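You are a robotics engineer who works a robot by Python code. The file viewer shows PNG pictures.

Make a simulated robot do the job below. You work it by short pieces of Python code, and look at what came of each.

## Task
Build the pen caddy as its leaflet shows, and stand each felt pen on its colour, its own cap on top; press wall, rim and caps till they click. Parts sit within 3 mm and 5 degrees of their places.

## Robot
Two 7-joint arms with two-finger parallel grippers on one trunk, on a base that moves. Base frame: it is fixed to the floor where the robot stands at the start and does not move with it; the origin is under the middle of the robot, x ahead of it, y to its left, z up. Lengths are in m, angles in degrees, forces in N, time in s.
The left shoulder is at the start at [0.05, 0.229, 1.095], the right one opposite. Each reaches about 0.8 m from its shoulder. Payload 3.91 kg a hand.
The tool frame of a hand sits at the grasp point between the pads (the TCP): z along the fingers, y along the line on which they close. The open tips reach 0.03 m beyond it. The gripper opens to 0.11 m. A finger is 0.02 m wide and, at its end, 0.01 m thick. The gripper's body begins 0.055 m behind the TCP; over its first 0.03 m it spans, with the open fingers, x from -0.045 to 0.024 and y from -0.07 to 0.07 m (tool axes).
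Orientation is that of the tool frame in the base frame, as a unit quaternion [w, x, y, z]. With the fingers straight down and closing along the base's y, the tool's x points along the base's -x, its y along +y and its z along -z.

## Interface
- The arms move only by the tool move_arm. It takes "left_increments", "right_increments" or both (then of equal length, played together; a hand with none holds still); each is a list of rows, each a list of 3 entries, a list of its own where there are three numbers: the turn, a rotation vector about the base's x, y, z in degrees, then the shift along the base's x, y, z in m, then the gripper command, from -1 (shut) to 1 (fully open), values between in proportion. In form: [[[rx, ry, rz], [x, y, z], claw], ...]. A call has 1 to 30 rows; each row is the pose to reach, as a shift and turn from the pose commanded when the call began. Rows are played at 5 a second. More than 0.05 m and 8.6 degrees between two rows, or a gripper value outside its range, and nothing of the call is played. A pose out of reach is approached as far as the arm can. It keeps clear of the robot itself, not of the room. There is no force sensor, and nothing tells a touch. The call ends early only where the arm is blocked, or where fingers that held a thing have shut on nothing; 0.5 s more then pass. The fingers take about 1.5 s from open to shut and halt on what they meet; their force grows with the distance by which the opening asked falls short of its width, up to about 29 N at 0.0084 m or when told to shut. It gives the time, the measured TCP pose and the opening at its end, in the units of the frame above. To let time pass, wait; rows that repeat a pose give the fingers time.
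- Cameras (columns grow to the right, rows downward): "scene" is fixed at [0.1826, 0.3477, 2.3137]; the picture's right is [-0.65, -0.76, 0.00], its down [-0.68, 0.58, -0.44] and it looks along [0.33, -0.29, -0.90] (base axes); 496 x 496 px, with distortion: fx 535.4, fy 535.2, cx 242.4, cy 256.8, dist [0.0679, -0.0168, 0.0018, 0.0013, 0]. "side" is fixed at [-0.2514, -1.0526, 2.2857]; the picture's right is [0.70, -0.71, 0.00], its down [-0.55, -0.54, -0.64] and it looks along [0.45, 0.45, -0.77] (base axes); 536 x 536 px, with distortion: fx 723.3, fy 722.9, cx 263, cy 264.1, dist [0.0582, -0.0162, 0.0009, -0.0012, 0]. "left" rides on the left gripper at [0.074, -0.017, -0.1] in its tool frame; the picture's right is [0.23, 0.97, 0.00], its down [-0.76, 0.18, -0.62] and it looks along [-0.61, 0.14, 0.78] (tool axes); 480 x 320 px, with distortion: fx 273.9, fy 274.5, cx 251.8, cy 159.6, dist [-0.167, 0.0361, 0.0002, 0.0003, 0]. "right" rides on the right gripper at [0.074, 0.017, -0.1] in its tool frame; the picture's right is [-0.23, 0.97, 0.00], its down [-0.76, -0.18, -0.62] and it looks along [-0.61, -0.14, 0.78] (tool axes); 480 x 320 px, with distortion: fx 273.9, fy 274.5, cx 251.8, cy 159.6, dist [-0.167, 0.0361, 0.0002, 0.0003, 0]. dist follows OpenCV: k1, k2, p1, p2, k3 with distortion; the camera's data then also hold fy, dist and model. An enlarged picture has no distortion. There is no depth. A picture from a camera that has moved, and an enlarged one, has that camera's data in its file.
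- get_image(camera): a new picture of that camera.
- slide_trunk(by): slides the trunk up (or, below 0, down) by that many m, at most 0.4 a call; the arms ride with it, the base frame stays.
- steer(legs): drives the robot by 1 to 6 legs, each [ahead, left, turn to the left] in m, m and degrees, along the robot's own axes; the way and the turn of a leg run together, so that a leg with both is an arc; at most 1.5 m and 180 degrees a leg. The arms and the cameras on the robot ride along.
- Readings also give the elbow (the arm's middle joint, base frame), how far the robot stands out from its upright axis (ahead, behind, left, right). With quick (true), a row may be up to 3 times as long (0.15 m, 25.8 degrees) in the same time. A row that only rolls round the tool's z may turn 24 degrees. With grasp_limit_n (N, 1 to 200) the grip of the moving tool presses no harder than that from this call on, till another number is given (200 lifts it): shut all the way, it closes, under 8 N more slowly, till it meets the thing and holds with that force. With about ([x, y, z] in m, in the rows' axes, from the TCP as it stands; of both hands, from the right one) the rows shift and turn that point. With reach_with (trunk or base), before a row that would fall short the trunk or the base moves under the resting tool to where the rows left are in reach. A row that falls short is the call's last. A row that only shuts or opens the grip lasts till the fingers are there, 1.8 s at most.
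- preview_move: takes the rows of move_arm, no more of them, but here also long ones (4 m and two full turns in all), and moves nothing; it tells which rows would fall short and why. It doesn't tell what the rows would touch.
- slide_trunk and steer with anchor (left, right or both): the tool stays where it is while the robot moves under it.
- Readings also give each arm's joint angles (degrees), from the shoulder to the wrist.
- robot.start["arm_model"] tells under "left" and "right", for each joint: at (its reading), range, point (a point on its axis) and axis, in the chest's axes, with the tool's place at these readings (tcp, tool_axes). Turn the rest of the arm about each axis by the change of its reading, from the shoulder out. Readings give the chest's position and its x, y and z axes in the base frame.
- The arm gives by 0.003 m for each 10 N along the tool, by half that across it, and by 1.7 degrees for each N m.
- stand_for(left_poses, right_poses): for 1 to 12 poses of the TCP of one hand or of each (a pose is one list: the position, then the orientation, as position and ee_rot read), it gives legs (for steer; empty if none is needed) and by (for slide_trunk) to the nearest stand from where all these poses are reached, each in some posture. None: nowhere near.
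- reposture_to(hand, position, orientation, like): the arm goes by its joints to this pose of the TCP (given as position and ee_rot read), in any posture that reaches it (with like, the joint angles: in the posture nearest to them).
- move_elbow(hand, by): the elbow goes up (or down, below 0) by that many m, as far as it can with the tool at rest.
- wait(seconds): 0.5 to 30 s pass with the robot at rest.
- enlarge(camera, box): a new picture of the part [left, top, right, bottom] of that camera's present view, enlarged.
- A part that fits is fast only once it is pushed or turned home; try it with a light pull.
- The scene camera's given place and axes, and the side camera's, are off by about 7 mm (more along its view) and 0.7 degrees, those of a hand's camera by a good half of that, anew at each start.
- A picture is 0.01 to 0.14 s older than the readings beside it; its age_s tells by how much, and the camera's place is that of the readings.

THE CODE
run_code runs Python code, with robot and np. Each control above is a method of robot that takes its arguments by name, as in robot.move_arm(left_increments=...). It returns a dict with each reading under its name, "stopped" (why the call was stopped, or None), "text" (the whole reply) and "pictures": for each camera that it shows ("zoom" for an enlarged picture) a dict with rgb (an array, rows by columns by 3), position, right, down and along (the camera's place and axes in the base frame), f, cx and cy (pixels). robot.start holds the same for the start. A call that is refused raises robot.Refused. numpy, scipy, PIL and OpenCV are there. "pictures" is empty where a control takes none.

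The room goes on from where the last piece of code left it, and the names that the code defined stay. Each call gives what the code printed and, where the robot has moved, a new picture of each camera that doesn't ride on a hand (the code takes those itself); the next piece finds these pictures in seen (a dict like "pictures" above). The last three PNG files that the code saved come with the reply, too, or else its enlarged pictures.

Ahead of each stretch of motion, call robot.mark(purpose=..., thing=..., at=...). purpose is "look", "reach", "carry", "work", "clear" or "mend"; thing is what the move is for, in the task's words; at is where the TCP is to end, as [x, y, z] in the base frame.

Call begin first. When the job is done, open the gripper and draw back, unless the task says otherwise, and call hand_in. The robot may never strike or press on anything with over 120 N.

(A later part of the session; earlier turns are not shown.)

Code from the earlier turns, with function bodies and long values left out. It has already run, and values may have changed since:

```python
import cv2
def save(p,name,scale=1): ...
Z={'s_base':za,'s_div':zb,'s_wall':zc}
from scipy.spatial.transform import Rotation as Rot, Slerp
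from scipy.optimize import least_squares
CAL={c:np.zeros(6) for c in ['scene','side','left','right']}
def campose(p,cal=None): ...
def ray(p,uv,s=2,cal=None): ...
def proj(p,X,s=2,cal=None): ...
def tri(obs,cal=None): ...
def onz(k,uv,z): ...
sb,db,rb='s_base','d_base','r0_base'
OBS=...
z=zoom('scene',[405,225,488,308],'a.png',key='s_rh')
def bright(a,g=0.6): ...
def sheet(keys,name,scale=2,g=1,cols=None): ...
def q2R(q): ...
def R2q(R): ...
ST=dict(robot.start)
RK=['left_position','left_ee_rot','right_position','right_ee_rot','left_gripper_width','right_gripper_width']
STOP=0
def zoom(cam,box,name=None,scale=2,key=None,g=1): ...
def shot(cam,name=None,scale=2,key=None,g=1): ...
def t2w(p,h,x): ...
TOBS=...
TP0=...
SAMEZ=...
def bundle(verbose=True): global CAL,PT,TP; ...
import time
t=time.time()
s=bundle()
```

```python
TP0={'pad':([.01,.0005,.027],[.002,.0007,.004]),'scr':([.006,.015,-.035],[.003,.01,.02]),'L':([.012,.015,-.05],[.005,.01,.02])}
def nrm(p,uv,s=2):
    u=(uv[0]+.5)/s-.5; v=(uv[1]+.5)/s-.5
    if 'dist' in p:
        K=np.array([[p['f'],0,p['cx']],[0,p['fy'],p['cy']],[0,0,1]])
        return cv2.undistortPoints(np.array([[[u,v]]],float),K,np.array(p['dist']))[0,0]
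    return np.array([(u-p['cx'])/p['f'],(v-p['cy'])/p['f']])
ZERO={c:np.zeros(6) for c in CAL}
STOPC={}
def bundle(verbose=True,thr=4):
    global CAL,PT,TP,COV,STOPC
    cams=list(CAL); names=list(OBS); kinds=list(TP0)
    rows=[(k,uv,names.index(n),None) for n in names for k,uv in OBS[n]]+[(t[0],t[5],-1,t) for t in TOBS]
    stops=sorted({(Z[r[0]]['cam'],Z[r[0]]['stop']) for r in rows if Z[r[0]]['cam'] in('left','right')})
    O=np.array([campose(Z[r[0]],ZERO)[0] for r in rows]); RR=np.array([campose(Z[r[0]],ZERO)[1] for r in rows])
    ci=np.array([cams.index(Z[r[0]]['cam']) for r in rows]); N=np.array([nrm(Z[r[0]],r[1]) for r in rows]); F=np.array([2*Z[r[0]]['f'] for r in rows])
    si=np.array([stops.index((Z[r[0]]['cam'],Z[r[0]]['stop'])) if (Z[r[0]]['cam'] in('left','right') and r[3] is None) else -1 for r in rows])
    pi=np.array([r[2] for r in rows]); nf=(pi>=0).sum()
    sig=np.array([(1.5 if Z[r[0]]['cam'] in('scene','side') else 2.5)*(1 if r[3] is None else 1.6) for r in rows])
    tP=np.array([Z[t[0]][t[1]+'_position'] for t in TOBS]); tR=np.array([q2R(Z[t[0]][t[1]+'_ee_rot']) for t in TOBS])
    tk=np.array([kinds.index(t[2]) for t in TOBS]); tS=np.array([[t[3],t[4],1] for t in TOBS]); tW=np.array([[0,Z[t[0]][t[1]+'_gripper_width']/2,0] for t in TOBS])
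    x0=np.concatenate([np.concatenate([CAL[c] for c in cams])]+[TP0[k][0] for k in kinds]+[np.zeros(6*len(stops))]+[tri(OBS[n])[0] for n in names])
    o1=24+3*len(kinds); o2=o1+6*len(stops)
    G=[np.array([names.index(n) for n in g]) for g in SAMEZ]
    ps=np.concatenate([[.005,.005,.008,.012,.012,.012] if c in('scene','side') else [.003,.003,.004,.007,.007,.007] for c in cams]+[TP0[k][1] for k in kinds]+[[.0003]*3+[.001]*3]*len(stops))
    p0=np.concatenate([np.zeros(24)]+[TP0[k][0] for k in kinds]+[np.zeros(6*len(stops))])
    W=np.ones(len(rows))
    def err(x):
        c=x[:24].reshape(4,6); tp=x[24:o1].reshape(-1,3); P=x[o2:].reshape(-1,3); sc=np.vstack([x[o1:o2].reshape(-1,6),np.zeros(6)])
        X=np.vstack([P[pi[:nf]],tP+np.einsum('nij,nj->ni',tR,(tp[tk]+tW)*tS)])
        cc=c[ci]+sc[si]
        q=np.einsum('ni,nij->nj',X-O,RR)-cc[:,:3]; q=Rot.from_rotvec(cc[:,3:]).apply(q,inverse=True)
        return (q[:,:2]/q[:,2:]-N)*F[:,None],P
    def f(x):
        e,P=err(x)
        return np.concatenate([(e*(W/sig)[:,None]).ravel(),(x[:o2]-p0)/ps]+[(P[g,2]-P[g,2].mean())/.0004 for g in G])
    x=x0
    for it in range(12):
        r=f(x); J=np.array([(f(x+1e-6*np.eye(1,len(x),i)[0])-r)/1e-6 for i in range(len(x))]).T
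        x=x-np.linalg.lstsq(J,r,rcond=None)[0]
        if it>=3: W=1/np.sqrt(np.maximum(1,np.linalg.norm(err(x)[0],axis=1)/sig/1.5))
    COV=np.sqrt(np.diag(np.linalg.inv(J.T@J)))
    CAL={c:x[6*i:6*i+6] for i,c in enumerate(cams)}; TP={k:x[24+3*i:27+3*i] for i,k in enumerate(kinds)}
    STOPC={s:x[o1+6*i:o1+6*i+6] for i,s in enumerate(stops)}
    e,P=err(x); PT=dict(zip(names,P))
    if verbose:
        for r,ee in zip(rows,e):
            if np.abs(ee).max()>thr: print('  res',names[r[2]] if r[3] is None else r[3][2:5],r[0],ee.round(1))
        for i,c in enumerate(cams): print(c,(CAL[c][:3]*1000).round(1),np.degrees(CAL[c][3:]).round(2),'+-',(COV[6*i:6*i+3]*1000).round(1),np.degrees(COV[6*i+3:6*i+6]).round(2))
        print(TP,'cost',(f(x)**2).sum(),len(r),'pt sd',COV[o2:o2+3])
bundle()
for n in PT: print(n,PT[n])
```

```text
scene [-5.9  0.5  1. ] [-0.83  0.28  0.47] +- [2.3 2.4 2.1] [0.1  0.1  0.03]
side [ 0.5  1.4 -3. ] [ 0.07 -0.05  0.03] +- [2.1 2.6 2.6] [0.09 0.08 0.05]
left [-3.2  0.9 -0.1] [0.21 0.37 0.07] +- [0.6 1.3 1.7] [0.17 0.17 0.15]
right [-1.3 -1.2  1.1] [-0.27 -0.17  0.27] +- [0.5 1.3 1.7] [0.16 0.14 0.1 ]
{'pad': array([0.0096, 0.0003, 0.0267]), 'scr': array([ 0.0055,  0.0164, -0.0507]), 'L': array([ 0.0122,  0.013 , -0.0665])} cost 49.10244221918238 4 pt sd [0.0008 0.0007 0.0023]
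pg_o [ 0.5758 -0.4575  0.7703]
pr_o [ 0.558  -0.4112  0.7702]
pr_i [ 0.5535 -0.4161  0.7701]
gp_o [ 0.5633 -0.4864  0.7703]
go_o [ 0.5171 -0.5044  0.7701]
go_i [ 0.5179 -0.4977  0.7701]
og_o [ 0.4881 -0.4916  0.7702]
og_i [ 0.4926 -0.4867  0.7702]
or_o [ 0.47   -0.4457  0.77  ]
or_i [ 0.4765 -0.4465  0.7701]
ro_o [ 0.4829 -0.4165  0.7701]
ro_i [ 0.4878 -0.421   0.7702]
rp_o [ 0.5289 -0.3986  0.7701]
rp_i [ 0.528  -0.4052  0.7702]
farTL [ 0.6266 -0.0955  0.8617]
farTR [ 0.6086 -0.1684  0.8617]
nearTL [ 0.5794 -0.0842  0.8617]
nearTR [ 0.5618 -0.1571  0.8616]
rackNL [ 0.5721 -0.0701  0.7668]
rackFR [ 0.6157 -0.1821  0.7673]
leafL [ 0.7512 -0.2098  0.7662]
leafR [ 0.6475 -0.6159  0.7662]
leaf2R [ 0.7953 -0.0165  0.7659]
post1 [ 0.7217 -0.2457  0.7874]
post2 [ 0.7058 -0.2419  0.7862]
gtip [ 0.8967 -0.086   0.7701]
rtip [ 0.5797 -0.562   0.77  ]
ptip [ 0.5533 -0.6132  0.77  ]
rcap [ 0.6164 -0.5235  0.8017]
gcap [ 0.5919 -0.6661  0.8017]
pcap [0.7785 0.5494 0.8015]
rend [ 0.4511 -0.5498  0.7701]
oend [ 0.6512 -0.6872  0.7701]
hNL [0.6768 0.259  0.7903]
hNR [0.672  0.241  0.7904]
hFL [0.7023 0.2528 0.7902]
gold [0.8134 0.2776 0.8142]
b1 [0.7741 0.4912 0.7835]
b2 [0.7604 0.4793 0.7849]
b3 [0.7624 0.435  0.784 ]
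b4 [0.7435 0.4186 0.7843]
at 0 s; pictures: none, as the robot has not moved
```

```python
def T(*o): 
    X,e=tri(list(o)); return X
def show(n,*o): X,e=tri(list(o)); print(n,X,e); return X
# base quarter top corners
Q={}
Q['red_c']=show('red_c',(sb,(317,546)),(db,(347,423)),(rb,(449,399)))
Q['or_c']=show('or_c',(sb,(331,541)),(db,(358,441)),(rb,(427,396)))
Q['gr_c']=show('gr_c',(sb,(325,527)),(db,(378,435)),(rb,(419,412)))
Q['pu_c']=show('pu_c',(sb,(308,533)),(db,(367,416)),(rb,(443,415)))
Q['or_r']=show('or_r',(sb,(383,653)),(db,(198,497)),(rb,(469,245)))
Q['red_o']=show('red_o',(sb,(368,656)),(db,(188,479)),(rb,(495,248)))
Q['or_g']=show('or_g',(sb,(451,506)),(db,(428,577)),(rb,(233,370)))
Q['gr_o']=show('gr_o',(sb,(444,490)),(db,(448,570)),(rb,(230,388)))
Q['red_p']=show('red_p',(sb,(197,581)),(db,(280,290)),(rb,(638,423)))
Q['pu_r']=show('pu_r',(sb,(188,566)),(db,(298,284)),(rb,(629,440)))
Q['pu_g']=show('pu_g',(sb,(261,422)),(db,(524,362)),(rb,(402,550)))
Q['gr_p']=show('gr_p',(sb,(276,416)),(db,(535,380)),(rb,(381,547)))
def fitcirc(P):
    P=np.array(P)[:,:2]; A=np.c_[2*P,np.ones(len(P))]; s=np.linalg.lstsq(A,(P**2).sum(1),rcond=None)[0]; return s[:2],np.sqrt(s[2]+s[0]**2+s[1]**2)
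print(fitcirc([PT[n] for n in PT if n.endswith('_o')]),fitcirc([PT[n] for n in PT if n.endswith('_i')]),fitcirc([Q[n] for n in Q if not n.endswith('_c')]))
c,_=fitcirc([PT[n] for n in PT if n.endswith('_o')])
print({n:round(np.degrees(np.arctan2(*(PT[n][:2]-c)[::-1])),1) for n in PT if n.endswith('_o')})
def circ3(obs,z0=.8):
    def f(x): return np.array([np.linalg.norm(onz(k,uv,x[2])[:2]-x[:2])-x[3] for k,L in obs for uv in L])
    c,r=fitcirc([onz(k,uv,z0) for k,L in obs for uv in L])
    s=least_squares(f,[*c,z0,r]); return s.x,np.abs(s.fun).max()
print('wall top outer',circ3([('s_wall',[(504,495),(822,495),(663,352),(663,638)]),('d_wall',[(343,380),(710,380),(527,251),(527,517)])]))
print('wall flange top outer',circ3([('s_wall',[(500,645),(826,645),(663,495),(663,789)]),('d_wall',[(333,643),(709,643),(521,503),(521,783)])]))
print('rim top outer',circ3([('s_div',[(538,243),(874,243),(706,92),(706,394)]),('d_div',[(633,700),(1002,700),(817,555),(817,848)])]))
print('rim top inner',circ3([('s_div',[(565,243),(847,243),(706,116),(706,371)]),('d_div',[(662,700),(973,700),(817,578),(817,824)])]))
show('slot far',('s_div',(398,523)),('d_div',(383,345)))
show('slot near',('s_div',(485,669)),('d_div',(223,419)))
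show('rail',('s_div',(247,655)),('d_div',(271,330)))
show('rail2',('s_div',(327,795)),('d_div',(121,401)))
show('rail3',('s_div',(552,524)),('d_div',(451,560)))
for k in ['scene','side']:
    Z[k+'0']=dict(robot.start['pictures'][k],cam=k)
def tri1(a,b): return tri([('scene0',(2*a[0]+.5,2*a[1]+.5)),('side0',(2*b[0]+.5,2*b[1]+.5))])
print('leaf TL',tri1((237,156),(354,163)),'TR',tri1((360,106),(463,272)))
print('leaf2 TL',tri1((30,245),(232,44)),'TR',tri1((175,185),(310,120)))
print('table NL',tri1((53,430),(101,130)),'FL',tri1((4,291),(205,92)))
print('table NR',onz('side0',(664,896),.762),'FR',onz('side0',(964,720),.762))
print('cabinet',onz('side0',(162,200),.9),onz('scene0',(60,888),.9),tri1((30,444),(81,100)))
```

```text
red_c [ 0.5215 -0.4484  0.7799] [0.3, 0.1, 0.2]
or_c [ 0.5202 -0.4525  0.7794] [0.2, 0.2, 0.2]
gr_c [ 0.5242 -0.4546  0.7791] [0.1, 0.2, 0.0]
pu_c [ 0.526 -0.45   0.779] [0.3, 0.3, 0.4]
or_r [ 0.4872 -0.4384  0.7794] [0.3, 0.1, 0.4]
red_o [ 0.4889 -0.4342  0.7798] [0.1, 0.2, 0.1]
or_g [ 0.5057 -0.4852  0.7797] [0.1, 0.1, 0.1]
gr_o [ 0.51   -0.487   0.7797] [0.4, 0.1, 0.2]
red_p [ 0.5359 -0.4159  0.7795] [0.4, 0.4, 0.1]
pu_r [ 0.5405 -0.4177  0.7789] [0.1, 0.2, 0.3]
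pu_g [ 0.5582 -0.4646  0.7798] [0.1, 0.3, 0.3]
gr_p [ 0.5568 -0.4688  0.7795] [0.4, 0.3, 0.5]
(array([ 0.523 , -0.4515]), np.float64(0.05324256442036663)) (array([ 0.523 , -0.4514]), np.float64(0.046585773968676275)) (array([ 0.5228, -0.4514]), np.float64(0.0379355133770361))
{'pg_o': np.float64(-6.5), 'pr_o': np.float64(49.0), 'gp_o': np.float64(-40.9), 'go_o': np.float64(-96.3), 'og_o': np.float64(-131.0), 'or_o': np.float64(173.8), 'ro_o': np.float64(138.9), 'rp_o': np.float64(83.6)}
wall top outer (array([ 0.7428, -0.1325,  0.8567,  0.0418]), np.float64(0.0002465854488601718))
wall flange top outer (array([ 0.7428, -0.1324,  0.7678,  0.0445]), np.float64(0.00023927065299689243))
rim top outer (array([ 0.6341, -0.2647,  0.7735,  0.0459]), np.float64(0.0003042300675567544))
rim top inner (array([ 0.634 , -0.2646,  0.7734,  0.0386]), np.float64(0.00010463583378166746))
slot far [ 0.6155 -0.1314  0.8151] [0.3, 0.3]
slot near [ 0.5704 -0.1206  0.8154] [0.3, 0.3]
rail [ 0.6213 -0.0861  0.781 ] [2.4, 2.4]
rail2 [ 0.5783 -0.0757  0.7805] [2.5, 2.5]
rail3 [ 0.5978 -0.173   0.7812] [0.5, 0.5]
leaf TL (array([ 0.8961, -0.2484,  1.0292]), [1.6, 1.6]) TR (array([ 0.7919, -0.6523,  1.0255]), [0.3, 0.3])
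leaf2 TL (array([1.0411, 0.3542, 1.0284]), [0.1, 0.1]) TR (array([ 0.9402, -0.053 ,  1.0285]), [1.9, 1.9])
table NL (array([0.6847, 0.6063, 0.7611]), [0.0, 0.0]) FL (array([1.0798, 0.5016, 0.7839]), [34.9, 34.9])
table NR [ 0.3744 -0.6519  0.762 ] FR [ 0.809  -0.7607  0.762 ]
cabinet [0.6429 0.612  0.9   ] [0.6503 0.643  0.9   ] (array([0.6616, 0.649 , 0.868 ]), [1.7, 1.7])
at 0 s; pictures: none, as the robot has not moved
```

```python
zoom('side',[0,170,330,500],'a.png',key='d_body',g=.6)
zoom('scene',[256,256,496,496],'b.png',key='s_body',g=.6)
def ori(heading,pitch=0,roll=0,lean=0):
    # pitch 0: fingers down, camera toward -heading; pitch 90: fingers along heading, camera below; roll about tool z; lean about heading axis
    R0=np.diag([-1.,1,-1])
    return Rot.from_euler('z',heading,degrees=True).as_matrix()@Rot.from_euler('x',lean,degrees=True).as_matrix()@Rot.from_euler('y',-pitch,degrees=True).as_matrix()@R0@Rot.from_euler('z',roll,degrees=True).as_matrix()
def pose(p,R): return [float(v) for v in p]+R2q(R)
def sf(**k):
    try:
        r=robot.stand_for(**k); return r['text']
    except robot.Refused as e: return 'refused '+str(e)
print(ori(0,90))
print('orange',sf(right_poses=[pose([.747,-.712,.791],ori(-14))]))
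print('green R',sf(right_poses=[pose([.868,-.08,.791],ori(-14,lean=10))]))
print('green L',sf(left_poses=[pose([.868,-.08,.791],ori(-14,lean=10))]))
print('wall R',sf(right_poses=[pose([.743,-.13,.86],ori(-14))]))
print('far R',sf(right_poses=[pose([1.0,-.13,.86],ori(-14))]))
print('both',sf(right_poses=[pose([.747,-.712,.791],ori(-14))],left_poses=[pose([.868,-.08,.791],ori(-14,lean=10))]))
```

```text
[[-0.  0.  1.]
 [ 0.  1.  0.]
 [-1.  0. -0.]]
orange legs: [[0.3, -0.225, 0.0]]
by: 0.0
green R legs: [[0.375, 0.075, 0.0]]
by: 0.0
green L legs: [[0.3, -0.225, 0.0], [0.0, 0.0, -15.0]]
by: 0.0
wall R legs: [[0.225, 0.0, 0.0]]
by: 0.0
far R legs: [[0.3, 0.0, 0.0], [0.0, 0.0, 60.0]]
by: 0.0
both legs: [[0.3, -0.3, 0.0], [0.0, 0.0, -15.0]]
by: -0.1
at 0 s; pictures: scene, side, a.png, b.png
```

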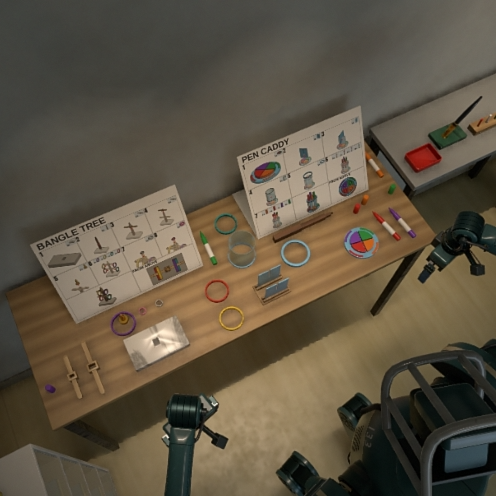

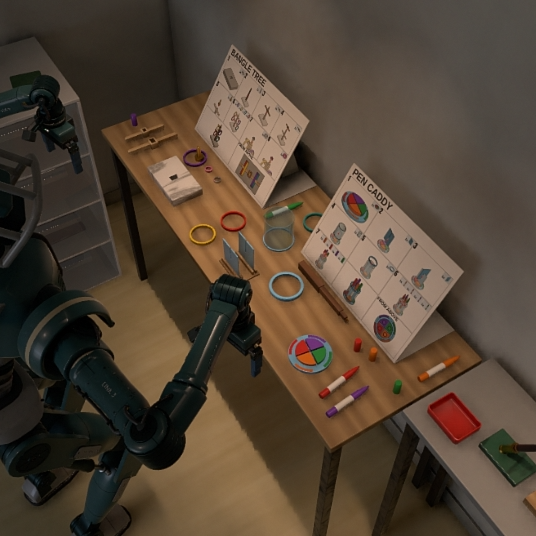

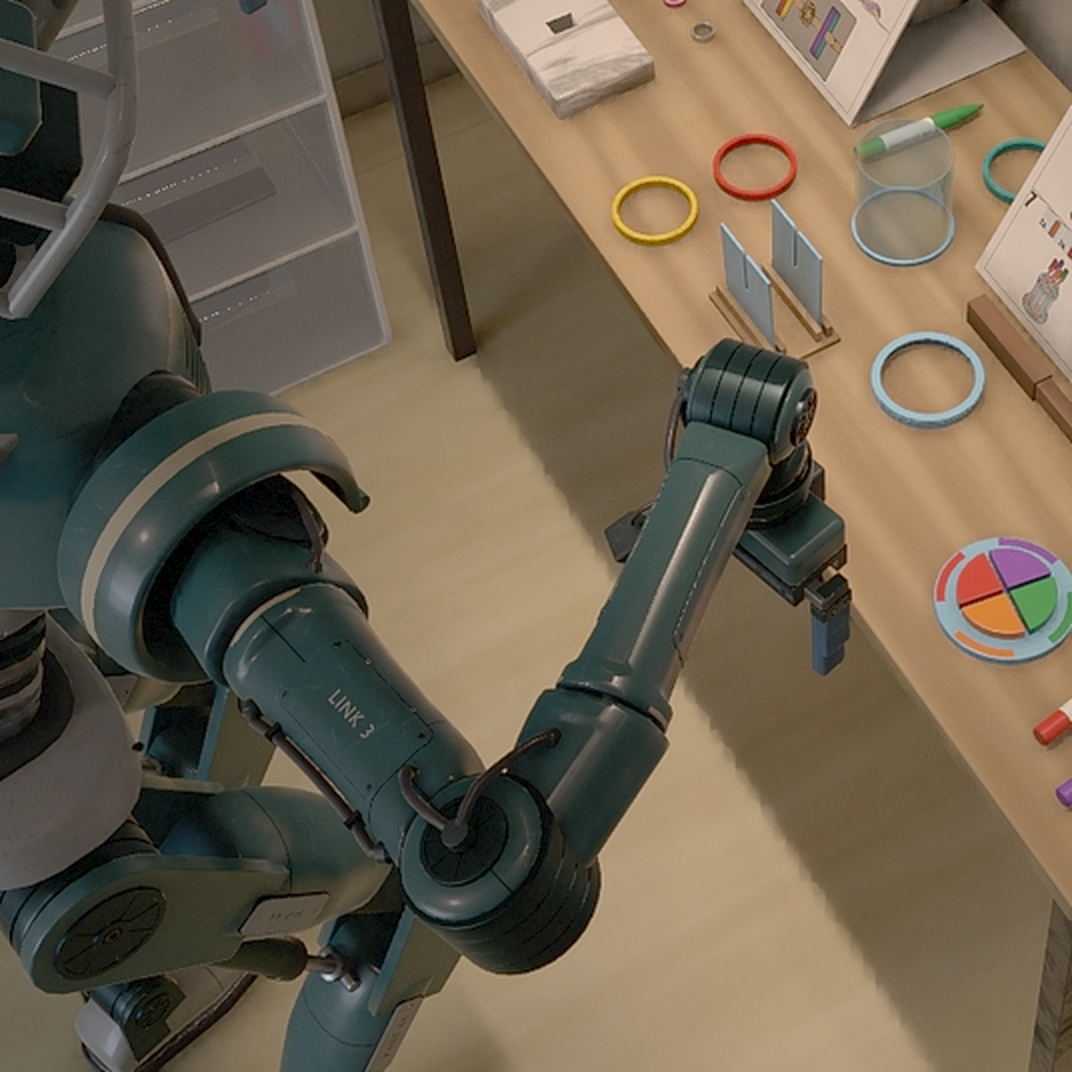

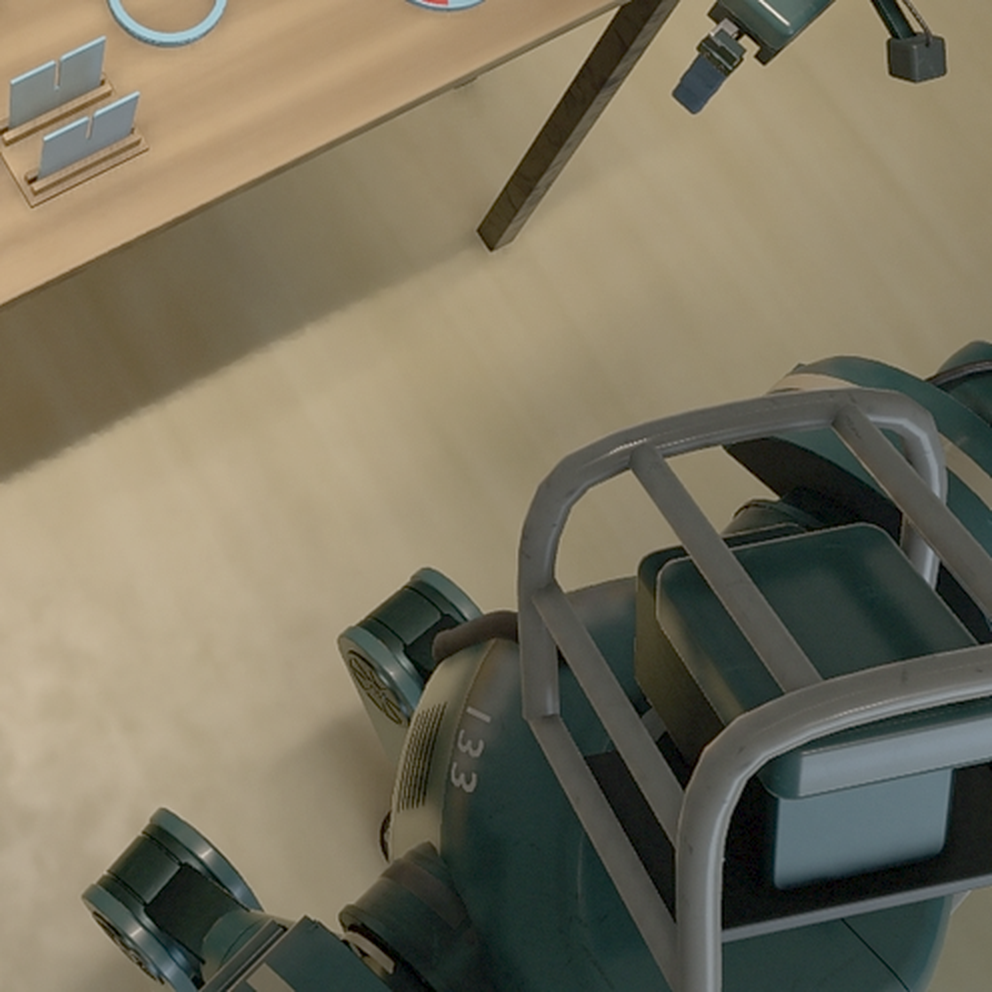

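```python
AM={h:{k:np.array(v,float) for k,v in m.items()} for h,m in robot.start['arm_model'].items()}
def rod(a,t):
    K=np.array([[0,-a[2],a[1]],[a[2],0,-a[0]],[-a[1],a[0],0]]); return np.eye(3)+np.sin(t)*K+(1-np.cos(t))*K@K
def fk(h,q):
    m=AM[h]; R=np.eye(3); t=np.zeros(3); P=[];A=[]
    for i in range(7):
        a=m['axis'][i]/np.linalg.norm(m['axis'][i]); p=m['point'][i]
        P.append(R@p+t);A.append(R@a)
        Ri=rod(a,np.radians(q[i]-m['at'][i])); t=t+R@(p-Ri@p); R=R@Ri
    return R@m['tcp']+t,R@m['tool_axes'].T,np.array(P),np.array(A)
def ik(h,p,R,q0,n=60,cen=0.03):
    q=np.array(q0,float); lo,hi=AM[h]['range'].T
    for it in range(n):
        x,Rx,P,A=fk(h,q); e=np.r_[p-x,.3*Rot.from_matrix(R@Rx.T).as_rotvec()]
        if np.linalg.norm(e)<1e-4 and it>3: break
        J=np.vstack([np.cross(A,x-P).T,.3*A.T]); Ji=J.T@np.linalg.inv(J@J.T+2e-4*np.eye(6))
        u=(q-(lo+hi)/2)/((hi-lo)/2)
        dq=Ji@e+(np.eye(7)-Ji@J)@(-cen*u**5*3)*(it<n-10)
        dq*=min(1,.3/(np.abs(dq).max()+1e-9)); q=np.clip(q+np.degrees(dq),lo+1,hi-1)
    return q,np.linalg.norm(e),P[3]
TH=-13.85; RT=Rot.from_euler('z',TH,degrees=True).as_matrix()
def W(s,t,z): return RT@np.array([s,t,z],float)
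def S(p): return RT.T@np.asarray(p,float)
def O(h,*a,**k): return ori(h+TH,*a,**k)
def simpath(h,chest,Rc,q,wps,show=True):
    p0,R0,_,_=fk(h,q); p0=chest+Rc@p0; R0=Rc@R0
    for name,p,R in wps:
        n=int(max(np.linalg.norm(p-p0)/.04,np.degrees(Rot.from_matrix(R@R0.T).magnitude())/8,1))+1; worst=0
        sl=Slerp([0,1],Rot.from_matrix([R0,R]))
        for u in np.linspace(0,1,n+1)[1:]:
            q,e,el=ik(h,Rc.T@(p0+(p-p0)*u-chest),Rc.T@sl(u).as_matrix(),q,n=25); worst=max(worst,e)
        if show: print(f'{name:10s}',q.round(0),'err %.3f worst %.3f'%(e,worst),'elbow',S(chest+Rc@el).round(2))
        p0,R0=p,R
    return q
WP=[('d1',W(.631,.02,.865),O(90)),('d1p',W(.616,-.313,.87),O(80)),('up',W(.616,-.313,.93),O(80)),
('d2',W(.583,-.03,.825),O(90,90,180)),('d2mid',W(.58,-.15,.92),O(40,90,90)),('d2p',W(.567,-.305,.9),O(-10,90,0)),('d2p',W(.567,-.305,.806),O(-10,90,0)),
('wall',W(.753,.049,.85),O(0)),('wallp',W(.616,-.313,.97),O(0)),('green',W(.862,.13,.79),O(0,lean=11)),('up',W(.7,.0,.9),O(0)),('gp',W(.61,-.34,.88),O(35,90)),('purple',W(.655,-.468,.79),O(10))]
for st in [(.29,.1),(.17,0)]:
    print(st); simpath('right',W(*st,1.095),RT,AM['right']['at'],WP)
print('cage',tri([('s_body',(540,590)),('d_body',(112,80))]),tri([('s_body',(540,712)),('d_body',(10,305))]))
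```

```text
(0.29, 0.1)
d1         [  94.   32. -102.  122.  -92.   79. -171.] err 0.044 worst 0.044 elbow [ 0.61 -0.27  1.11]
d1p        [ 100.   93. -107.  122.  -94.   85. -171.] err 0.314 worst 0.314 elbow [ 0.35 -0.44  1.09]
up         [ 102.   93.  -97.  122.  -88.   95. -171.] err 0.314 worst 0.315 elbow [ 0.34 -0.44  1.09]
d2         [  15.   66.  -58.  112.  -17.   48. -123.] err 0.000 worst 0.273 elbow [ 0.39 -0.4   0.96]
d2mid      [ -37.    4.   37.  140.  -75.   62. -158.] err 0.000 worst 0.000 elbow [ 0.17 -0.16  0.84]
d2p        [ -60.   12.   34.  140. -159.   -3. -166.] err 0.000 worst 0.135 elbow [ 0.09 -0.21  0.93]
d2p        [ -55.   12.   23.  123. -163.  -16. -171.] err 0.000 worst 0.000 elbow [ 0.11 -0.2   0.91]
wall       [  71.   21.  -75.   92. -108.   98. -112.] err 0.000 worst 0.143 elbow [ 0.62 -0.22  1.  ]
wallp      [  90.   92.  -77.  120.  -83.  101. -151.] err 0.000 worst 0.000 elbow [ 0.35 -0.44  1.1 ]
green      [  77.   -1.  -90.   45.  -91.   73. -136.] err 0.000 worst 0.000 elbow [ 0.64 -0.11  1.03]
up         [  93.   34.  -94.  110.  -89.   87. -104.] err 0.000 worst 0.000 elbow [ 0.61 -0.29  1.11]
gp         [  70.  108. -121.  105. -141.  -58. -154.] err 0.000 worst 0.009 elbow [ 0.26 -0.43  1.11]
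purple     [ -58.  146.  -33.   85. -156.  -35.  -74.] err 0.012 worst 0.012 elbow [ 0.56 -0.31  1.21]
(0.17, 0)
d1         [  90.   10.  -97.   83.  -90.   83. -171.] err 0.131 worst 0.131 elbow [ 0.53 -0.26  1.09]
d1p        [  94.   63. -101.  104.  -90.   82. -171.] err 0.248 worst 0.248 elbow [ 0.38 -0.5   1.1 ]
up         [  94.   63.  -90.  105.  -88.   93. -171.] err 0.249 worst 0.249 elbow [ 0.38 -0.5   1.11]
d2         [  37.   41.  -66.   92.  -26.   45. -108.] err 0.000 worst 0.217 elbow [ 0.37 -0.42  0.9 ]
d2mid      [  47.   73.  -86.  133.  -69.  -30. -143.] err 0.000 worst 0.000 elbow [ 0.3  -0.52  1.02]
d2p        [ 108.   77. -146.  141.  -51.  -79. -171.] err 0.387 worst 0.387 elbow [ 0.31 -0.53  1.1 ]
d2p        [  93.   44. -146.  127.  -42. -111. -171.] err 0.361 worst 0.385 elbow [ 0.45 -0.44  1.09]
wall       [  88.  -15. -106.   26.  -76.   82. -140.] err 0.000 worst 0.389 elbow [ 0.51 -0.13  1.08]
wallp      [ 107.   62. -100.  103.  -81.   93. -139.] err 0.000 worst 0.000 elbow [ 0.38 -0.49  1.14]
green      [  78.  -14.  -92.   20.  -86.   70. -144.] err 0.116 worst 0.116 elbow [ 0.49 -0.09  1.03]
up         [  88.  -22.  -92.    3.  -91.   94. -171.] err 0.112 worst 0.112 elbow [ 0.5  -0.09  1.08]
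gp         [ 140.  -22.  -86.    3.  -87.   92. -171.] err 0.693 worst 0.693 elbow [ 0.4  -0.09  1.31]
purple     [  70.  -22.  -92.    3.  -92.   88. -171.] err 0.487 worst 0.690 elbow [ 0.48 -0.09  1.  ]
cage (array([0.1613, 0.0088, 1.2515]), [6.9, 6.9]) (array([0.0848, 0.0184, 1.1103]), [24.6, 24.6])
at 0 s; pictures: none, as the robot has not moved
```

```python
WP=[('d1',W(.631,.02,.865),O(-90)),('d1p',W(.616,-.313,.87),O(-100)),('up',W(.616,-.313,.93),O(-100)),
('d2pre',W(.583,-.1,.87),O(90,80,180)),('d2',W(.583,-.03,.825),O(90,90,180)),('d2mid',W(.56,-.15,.92),O(40,90,270)),('d2p',W(.567,-.305,.91),O(-10,90,0)),('d2p',W(.567,-.305,.806),O(-10,90,0)),('back',W(.53,-.3,.82),O(-10,90,0)),
('mid',W(.62,-.15,.95),O(0,30)),('wall',W(.753,.049,.85),O(0)),('wallp',W(.616,-.313,.97),O(0)),('rim',W(.679,-.105,.79),O(0)),('purple',W(.655,-.468,.79),O(10)),('pp',W(.633,-.30,.98),O(35,90)),('pp',W(.633,-.30,.88),O(35,90))]
for st in [(.19,.06),(.15,.1)]:
    print(st); simpath('right',W(*st,1.095),RT,AM['right']['at'],WP)
for z in (1.4,1.5,1.6): print(onz('s_body',(550,470),z),onz('s_body',(920,400),z),onz('side0',(70,280),z))
print('table edge',S(onz('s_div',(526,987),.762)),S(onz('s_div',(990,752),.762)),S(onz('s_base',(236,990),.762)),S(onz('s_base',(990,610),.762)),S(onz('s_pc',(590,990),.762)))
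for n in ['farTL','farTR','nearTL','nearTR','leafL','leafR','leaf2R','gtip','rtip','rend','ptip','oend','rcap','gcap','pcap']: print(n,S(PT[n]))
```

```text
(0.19, 0.06)
d1         [ 80.  21. -85.  96. -99.  92. -15.] err 0.000 worst 0.000 elbow [ 0.53 -0.26  1.05]
d1p        [ 85.  72. -90. 105. -93.  85. -47.] err 0.000 worst 0.000 elbow [ 0.35 -0.46  1.08]
up         [ 91.  72. -87. 105. -89.  94. -47.] err 0.000 worst 0.000 elbow [ 0.35 -0.46  1.1 ]
d2pre      [  50.   67.  -76.  103.  -19.   51. -106.] err 0.000 worst 0.000 elbow [ 0.35 -0.45  1.01]
d2         [  39.   52.  -72.   96.  -14.   49. -117.] err 0.000 worst 0.000 elbow [ 0.37 -0.4   0.94]
d2mid      [ -11.   87.  -34.  136.   84.   31. -117.] err 0.000 worst 0.000 elbow [ 0.25 -0.48  1.07]
d2p        [-12.  92. -42. 138. 125.  75. -55.] err 0.000 worst 0.000 elbow [ 0.25 -0.48  1.09]
d2p        [-13.  72. -46. 121. 111.  69. -53.] err 0.000 worst 0.000 elbow [ 0.23 -0.46  0.99]
back       [-18.  77. -47. 127. 108.  76. -53.] err 0.000 worst 0.000 elbow [ 0.23 -0.47  1.01]
mid        [  30.   -5.   -0.  135.  163.  114. -171.] err 0.170 worst 0.203 elbow [ 0.41 -0.14  0.84]
wall       [  54.  -22.   -0.   55.  163.  112. -164.] err 0.051 worst 0.139 elbow [ 0.48 -0.05  0.94]
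wallp      [  50.   21.   24.  123.  163.  114. -171.] err 0.479 worst 0.479 elbow [ 0.47 -0.29  0.92]
rim        [  30.  -11.    0.   91.  163.  114. -171.] err 0.084 worst 0.424 elbow [ 0.41 -0.11  0.84]
purple     [  25.   28.   24.   88.  163.  110. -171.] err 0.362 worst 0.362 elbow [ 0.37 -0.32  0.86]
pp         [-29.  58.  28. 116. 139. -27. -74.] err 0.000 worst 0.635 elbow [ 0.18 -0.44  0.95]
pp         [-20.  40.  20. 106. 127. -40. -82.] err 0.000 worst 0.000 elbow [ 0.18 -0.37  0.87]
(0.15, 0.1)
d1         [ 80.  25. -83.  91. -99.  92. -25.] err 0.000 worst 0.000 elbow [ 0.48 -0.24  1.05]
d1p        [ 84.  68. -89.  91. -92.  86. -57.] err 0.000 worst 0.000 elbow [ 0.33 -0.41  1.08]
up         [ 91.  68. -86.  91. -90.  94. -57.] err 0.000 worst 0.000 elbow [ 0.33 -0.41  1.1 ]
d2pre      [  51.   64.  -73.   91.  -19.   61. -106.] err 0.000 worst 0.000 elbow [ 0.32 -0.4   1.  ]
d2         [  42.   51.  -70.   85.  -14.   59. -115.] err 0.000 worst 0.000 elbow [ 0.34 -0.36  0.94]
d2mid      [  8.  88. -46. 126.  72.  29. -97.] err 0.000 worst 0.000 elbow [ 0.22 -0.44  1.07]
d2p        [  3.  93. -50. 130. 129.  66. -50.] err 0.000 worst 0.000 elbow [ 0.21 -0.44  1.1 ]
d2p        [  0.  76. -54. 113. 114.  64. -46.] err 0.000 worst 0.000 elbow [ 0.21 -0.43  1.  ]
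back       [ -5.  81. -55. 120. 113.  71. -45.] err 0.000 worst 0.000 elbow [ 0.21 -0.43  1.03]
mid        [  33.   -1.    6.  127.  163.  114. -171.] err 0.176 worst 0.320 elbow [ 0.38 -0.12  0.84]
wall       [  63.  -22.   11.   42.  159.  105. -170.] err 0.016 worst 0.144 elbow [ 0.47 -0.02  0.98]
wallp      [  51.   22.   20.  102.  163.  114. -171.] err 0.380 worst 0.380 elbow [ 0.43 -0.25  0.93]
rim        [  37.   -7.    4.   81.  163.  114. -171.] err 0.096 worst 0.345 elbow [ 0.4  -0.09  0.86]
purple     [  37.   31.   21.   69.  163.  101. -171.] err 0.354 worst 0.354 elbow [ 0.37 -0.29  0.89]
pp         [-17.  63.  19. 103. 145. -32. -79.] err 0.000 worst 0.592 elbow [ 0.18 -0.41  0.96]
pp         [ -9.  43.  16.  93. 130. -44. -84.] err 0.000 worst 0.000 elbow [ 0.18 -0.35  0.87]
[0.1893 0.0197 1.4   ] [ 0.1081 -0.1179  1.4   ] [ 0.1892 -0.0256  1.4   ]
[0.189  0.0562 1.5   ] [ 0.1167 -0.0664  1.5   ] [ 0.1394 -0.1417  1.5   ]
[0.1887 0.0926 1.6   ] [ 0.1253 -0.0149  1.6   ] [ 0.0895 -0.2577  1.6   ]
table edge [0.5173 0.0398 0.762 ] [ 0.5183 -0.1014  0.762 ] [ 0.5164 -0.2266  0.762 ] [ 0.5176 -0.4731  0.762 ] [0.522  0.7023 0.762 ]
farTL [0.6312 0.0573 0.8617]
farTR [ 0.6312 -0.0178  0.8617]
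nearTL [0.5827 0.0569 0.8617]
nearTR [ 0.5831 -0.018   0.8616]
leafL [ 0.7796 -0.0238  0.7662]
leafR [ 0.7761 -0.443   0.7662]
leaf2R [0.7762 0.1743 0.7659]
gtip [0.8912 0.1311 0.7701]
rtip [ 0.6974 -0.4069  0.77  ]
rend [ 0.5696 -0.4258  0.7701]
ptip [ 0.684  -0.4629  0.77  ]
oend [ 0.7967 -0.5113  0.7701]
rcap [ 0.7238 -0.3607  0.8017]
gcap [ 0.7341 -0.505   0.8017]
pcap [0.6243 0.7198 0.8015]
at 0 s; pictures: none, as the robot has not moved
```

```python
CMD={}
def upd(r):
    global STOP
    STOP+=1
    for k,v in r.items():
        if k!='pictures': ST[k]=v
    return r
def sync(h=None):
    for hh in ([h] if h else ['left','right']):
        g=CMD[hh][2] if hh in CMD else .11
        CMD[hh]=(np.array(ST[hh+'_position']),q2R(ST[hh+'_ee_rot']),g)
def meas(h): return np.array(ST[h+'_position']),q2R(ST[h+'_ee_rot'])
def rep(h):
    p,R=meas(h); print(h,'S',S(p),'err mm',((p-CMD[h][0])*1000).round(1),'deg',np.degrees(Rot.from_matrix(R@CMD[h][1].T).as_rotvec()).round(2),'w',ST[h+'_gripper_width'],'q',np.round(ST[h+'_joint angles']),'elb',S(ST[h+'_elbow']).round(2),'t',ST['time'],'stopped',ST['stopped'])
def leg_to(s,t,hd):
    x,y,th=ST['robot x, y, heading']; d=W(s,t,0)[:2]-[x,y]; dth=hd+TH-th; a=np.radians(th+dth/2)
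    v=np.array([[np.cos(a),np.sin(a)],[-np.sin(a),np.cos(a)]])@d/np.sinc(np.radians(dth)/2/np.pi)
    return [float(v[0]),float(v[1]),float(dth)]
def mark(purpose,thing,p): robot.mark(purpose=purpose,thing=thing,at=[round(float(v),4) for v in p])
mark('reach','first divider',W(.631,.02,.865))
l=leg_to(.16,.10,0); print(l)
r=upd(robot.steer(legs=[l])); print(r['text']); sync()
shot('right','a.png',key='r1'); shot('left','b.png',key='l1');
```

```text
[0.16906381138312934, 0.07940200310510014, -13.65]
time: 1.8
left_position: [0.6414, 0.2726, 1.0219]
left_ee_rot: [0.0, 0.118, 0.993, 0.0]
left_gripper_width: 0.1099
left_joint angles: [92.6, 66.7, -70.6, 110.8, -80.9, 109.9, -134.1]
left_elbow: [0.4795, 0.5056, 1.1066]
right_position: [0.361, -0.4306, 1.0184]
right_ee_rot: [0.0, 0.119, 0.993, 0.0]
right_gripper_width: 0.1102
right_joint angles: [44.9, 104.3, -28.9, 120.6, -72.5, 99.1, -156.6]
right_elbow: [0.0664, -0.4601, 1.1541]
trunk travel left (down, up): [-0.315, 0.188]
robot x, y, heading: [0.1782, 0.0557, -13.6]
stands out: [0.448, 0.295, 0.574, 0.598]
chest position: [0.1783, 0.0578, 1.0951]
chest axes: [[0.9716, -0.2368, -0.0003], [0.2368, 0.9716, 0.0], [0.0003, 0.0, 1.0]]
at 2 s; pictures: scene, side, a.png, b.png
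```

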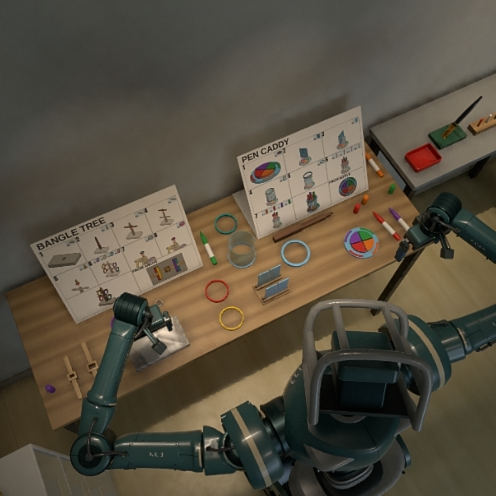

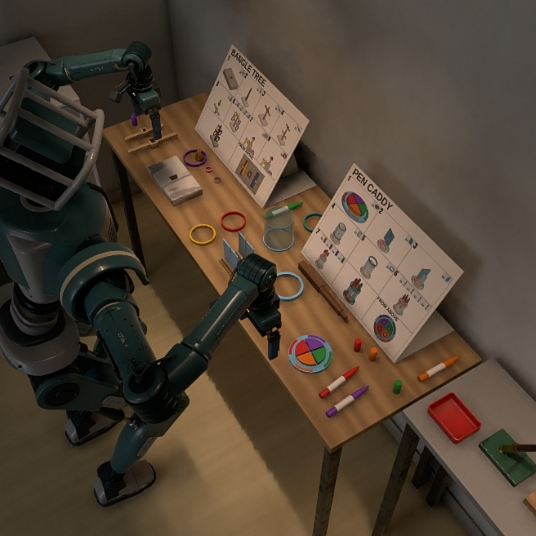

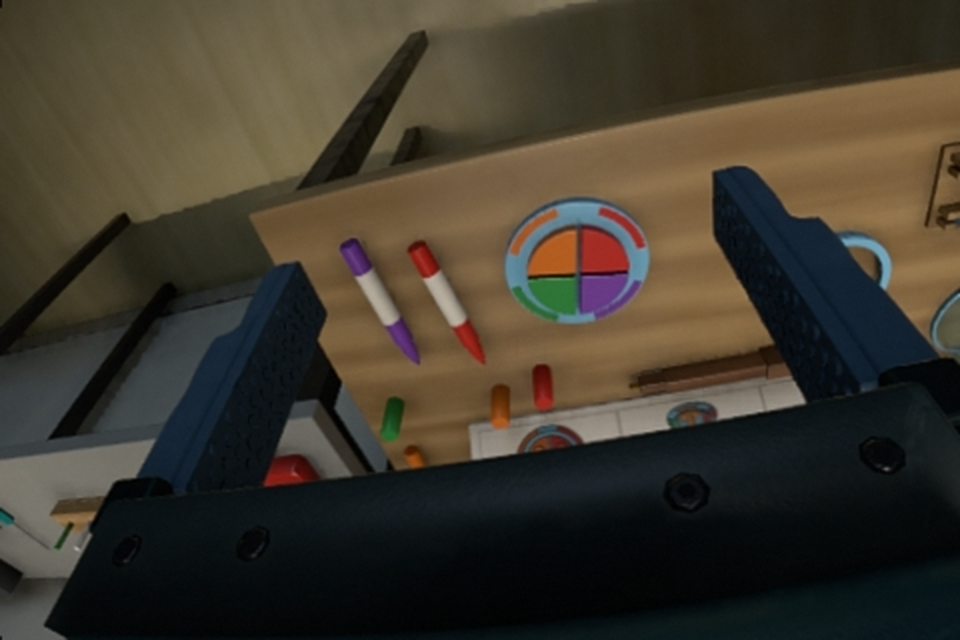

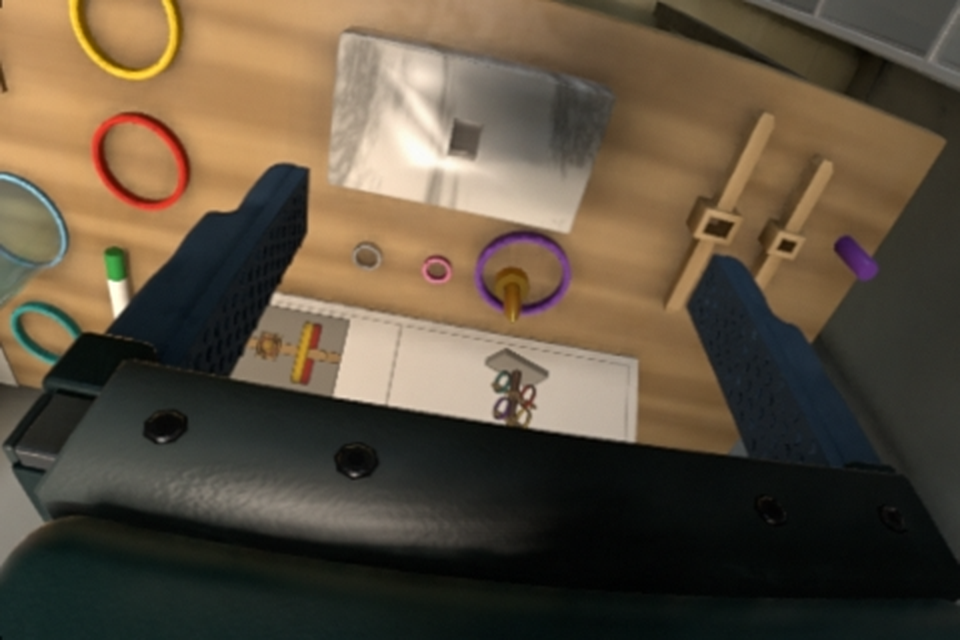

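```python
def zat(cam,X,w,name=None,key=None,g=1,scale=2):
    full=shot(cam) if cam in('left','right') else Z[cam+'0']
    u,v=proj(full,X,s=1); H,Wd=full['rgb'].shape[:2]; h=w*H/Wd
    u=np.clip(u,w/2,Wd-w/2); v=np.clip(v,h/2,H-h/2)
    return zoom(cam,[u-w/2,v-h/2,u+w/2,v+h/2],name,key=key,g=g,scale=scale)
BC=np.array([.523,-.4514,.7701]); BY=21.3
zat('right',BC,96,key='r1_base'); zoom('right',[160,110,325,220],key='r1_pens'); sheet(['r1_base','r1_pens'],'a.png')
zoom('left',[160,50,340,170],key='l1_a'); zoom('left',[335,80,455,160],key='l1_b'); sheet(['l1_a','l1_b'],'b.png')
zoom('right',[235,190,325,250],key='r1_leaf'); zoom('left',[0,75,120,155],key='l1_c');  sheet(['r1_leaf','l1_c'],'c.png')
```

```text
at 2 s; pictures: a.png, b.png, c.png
```

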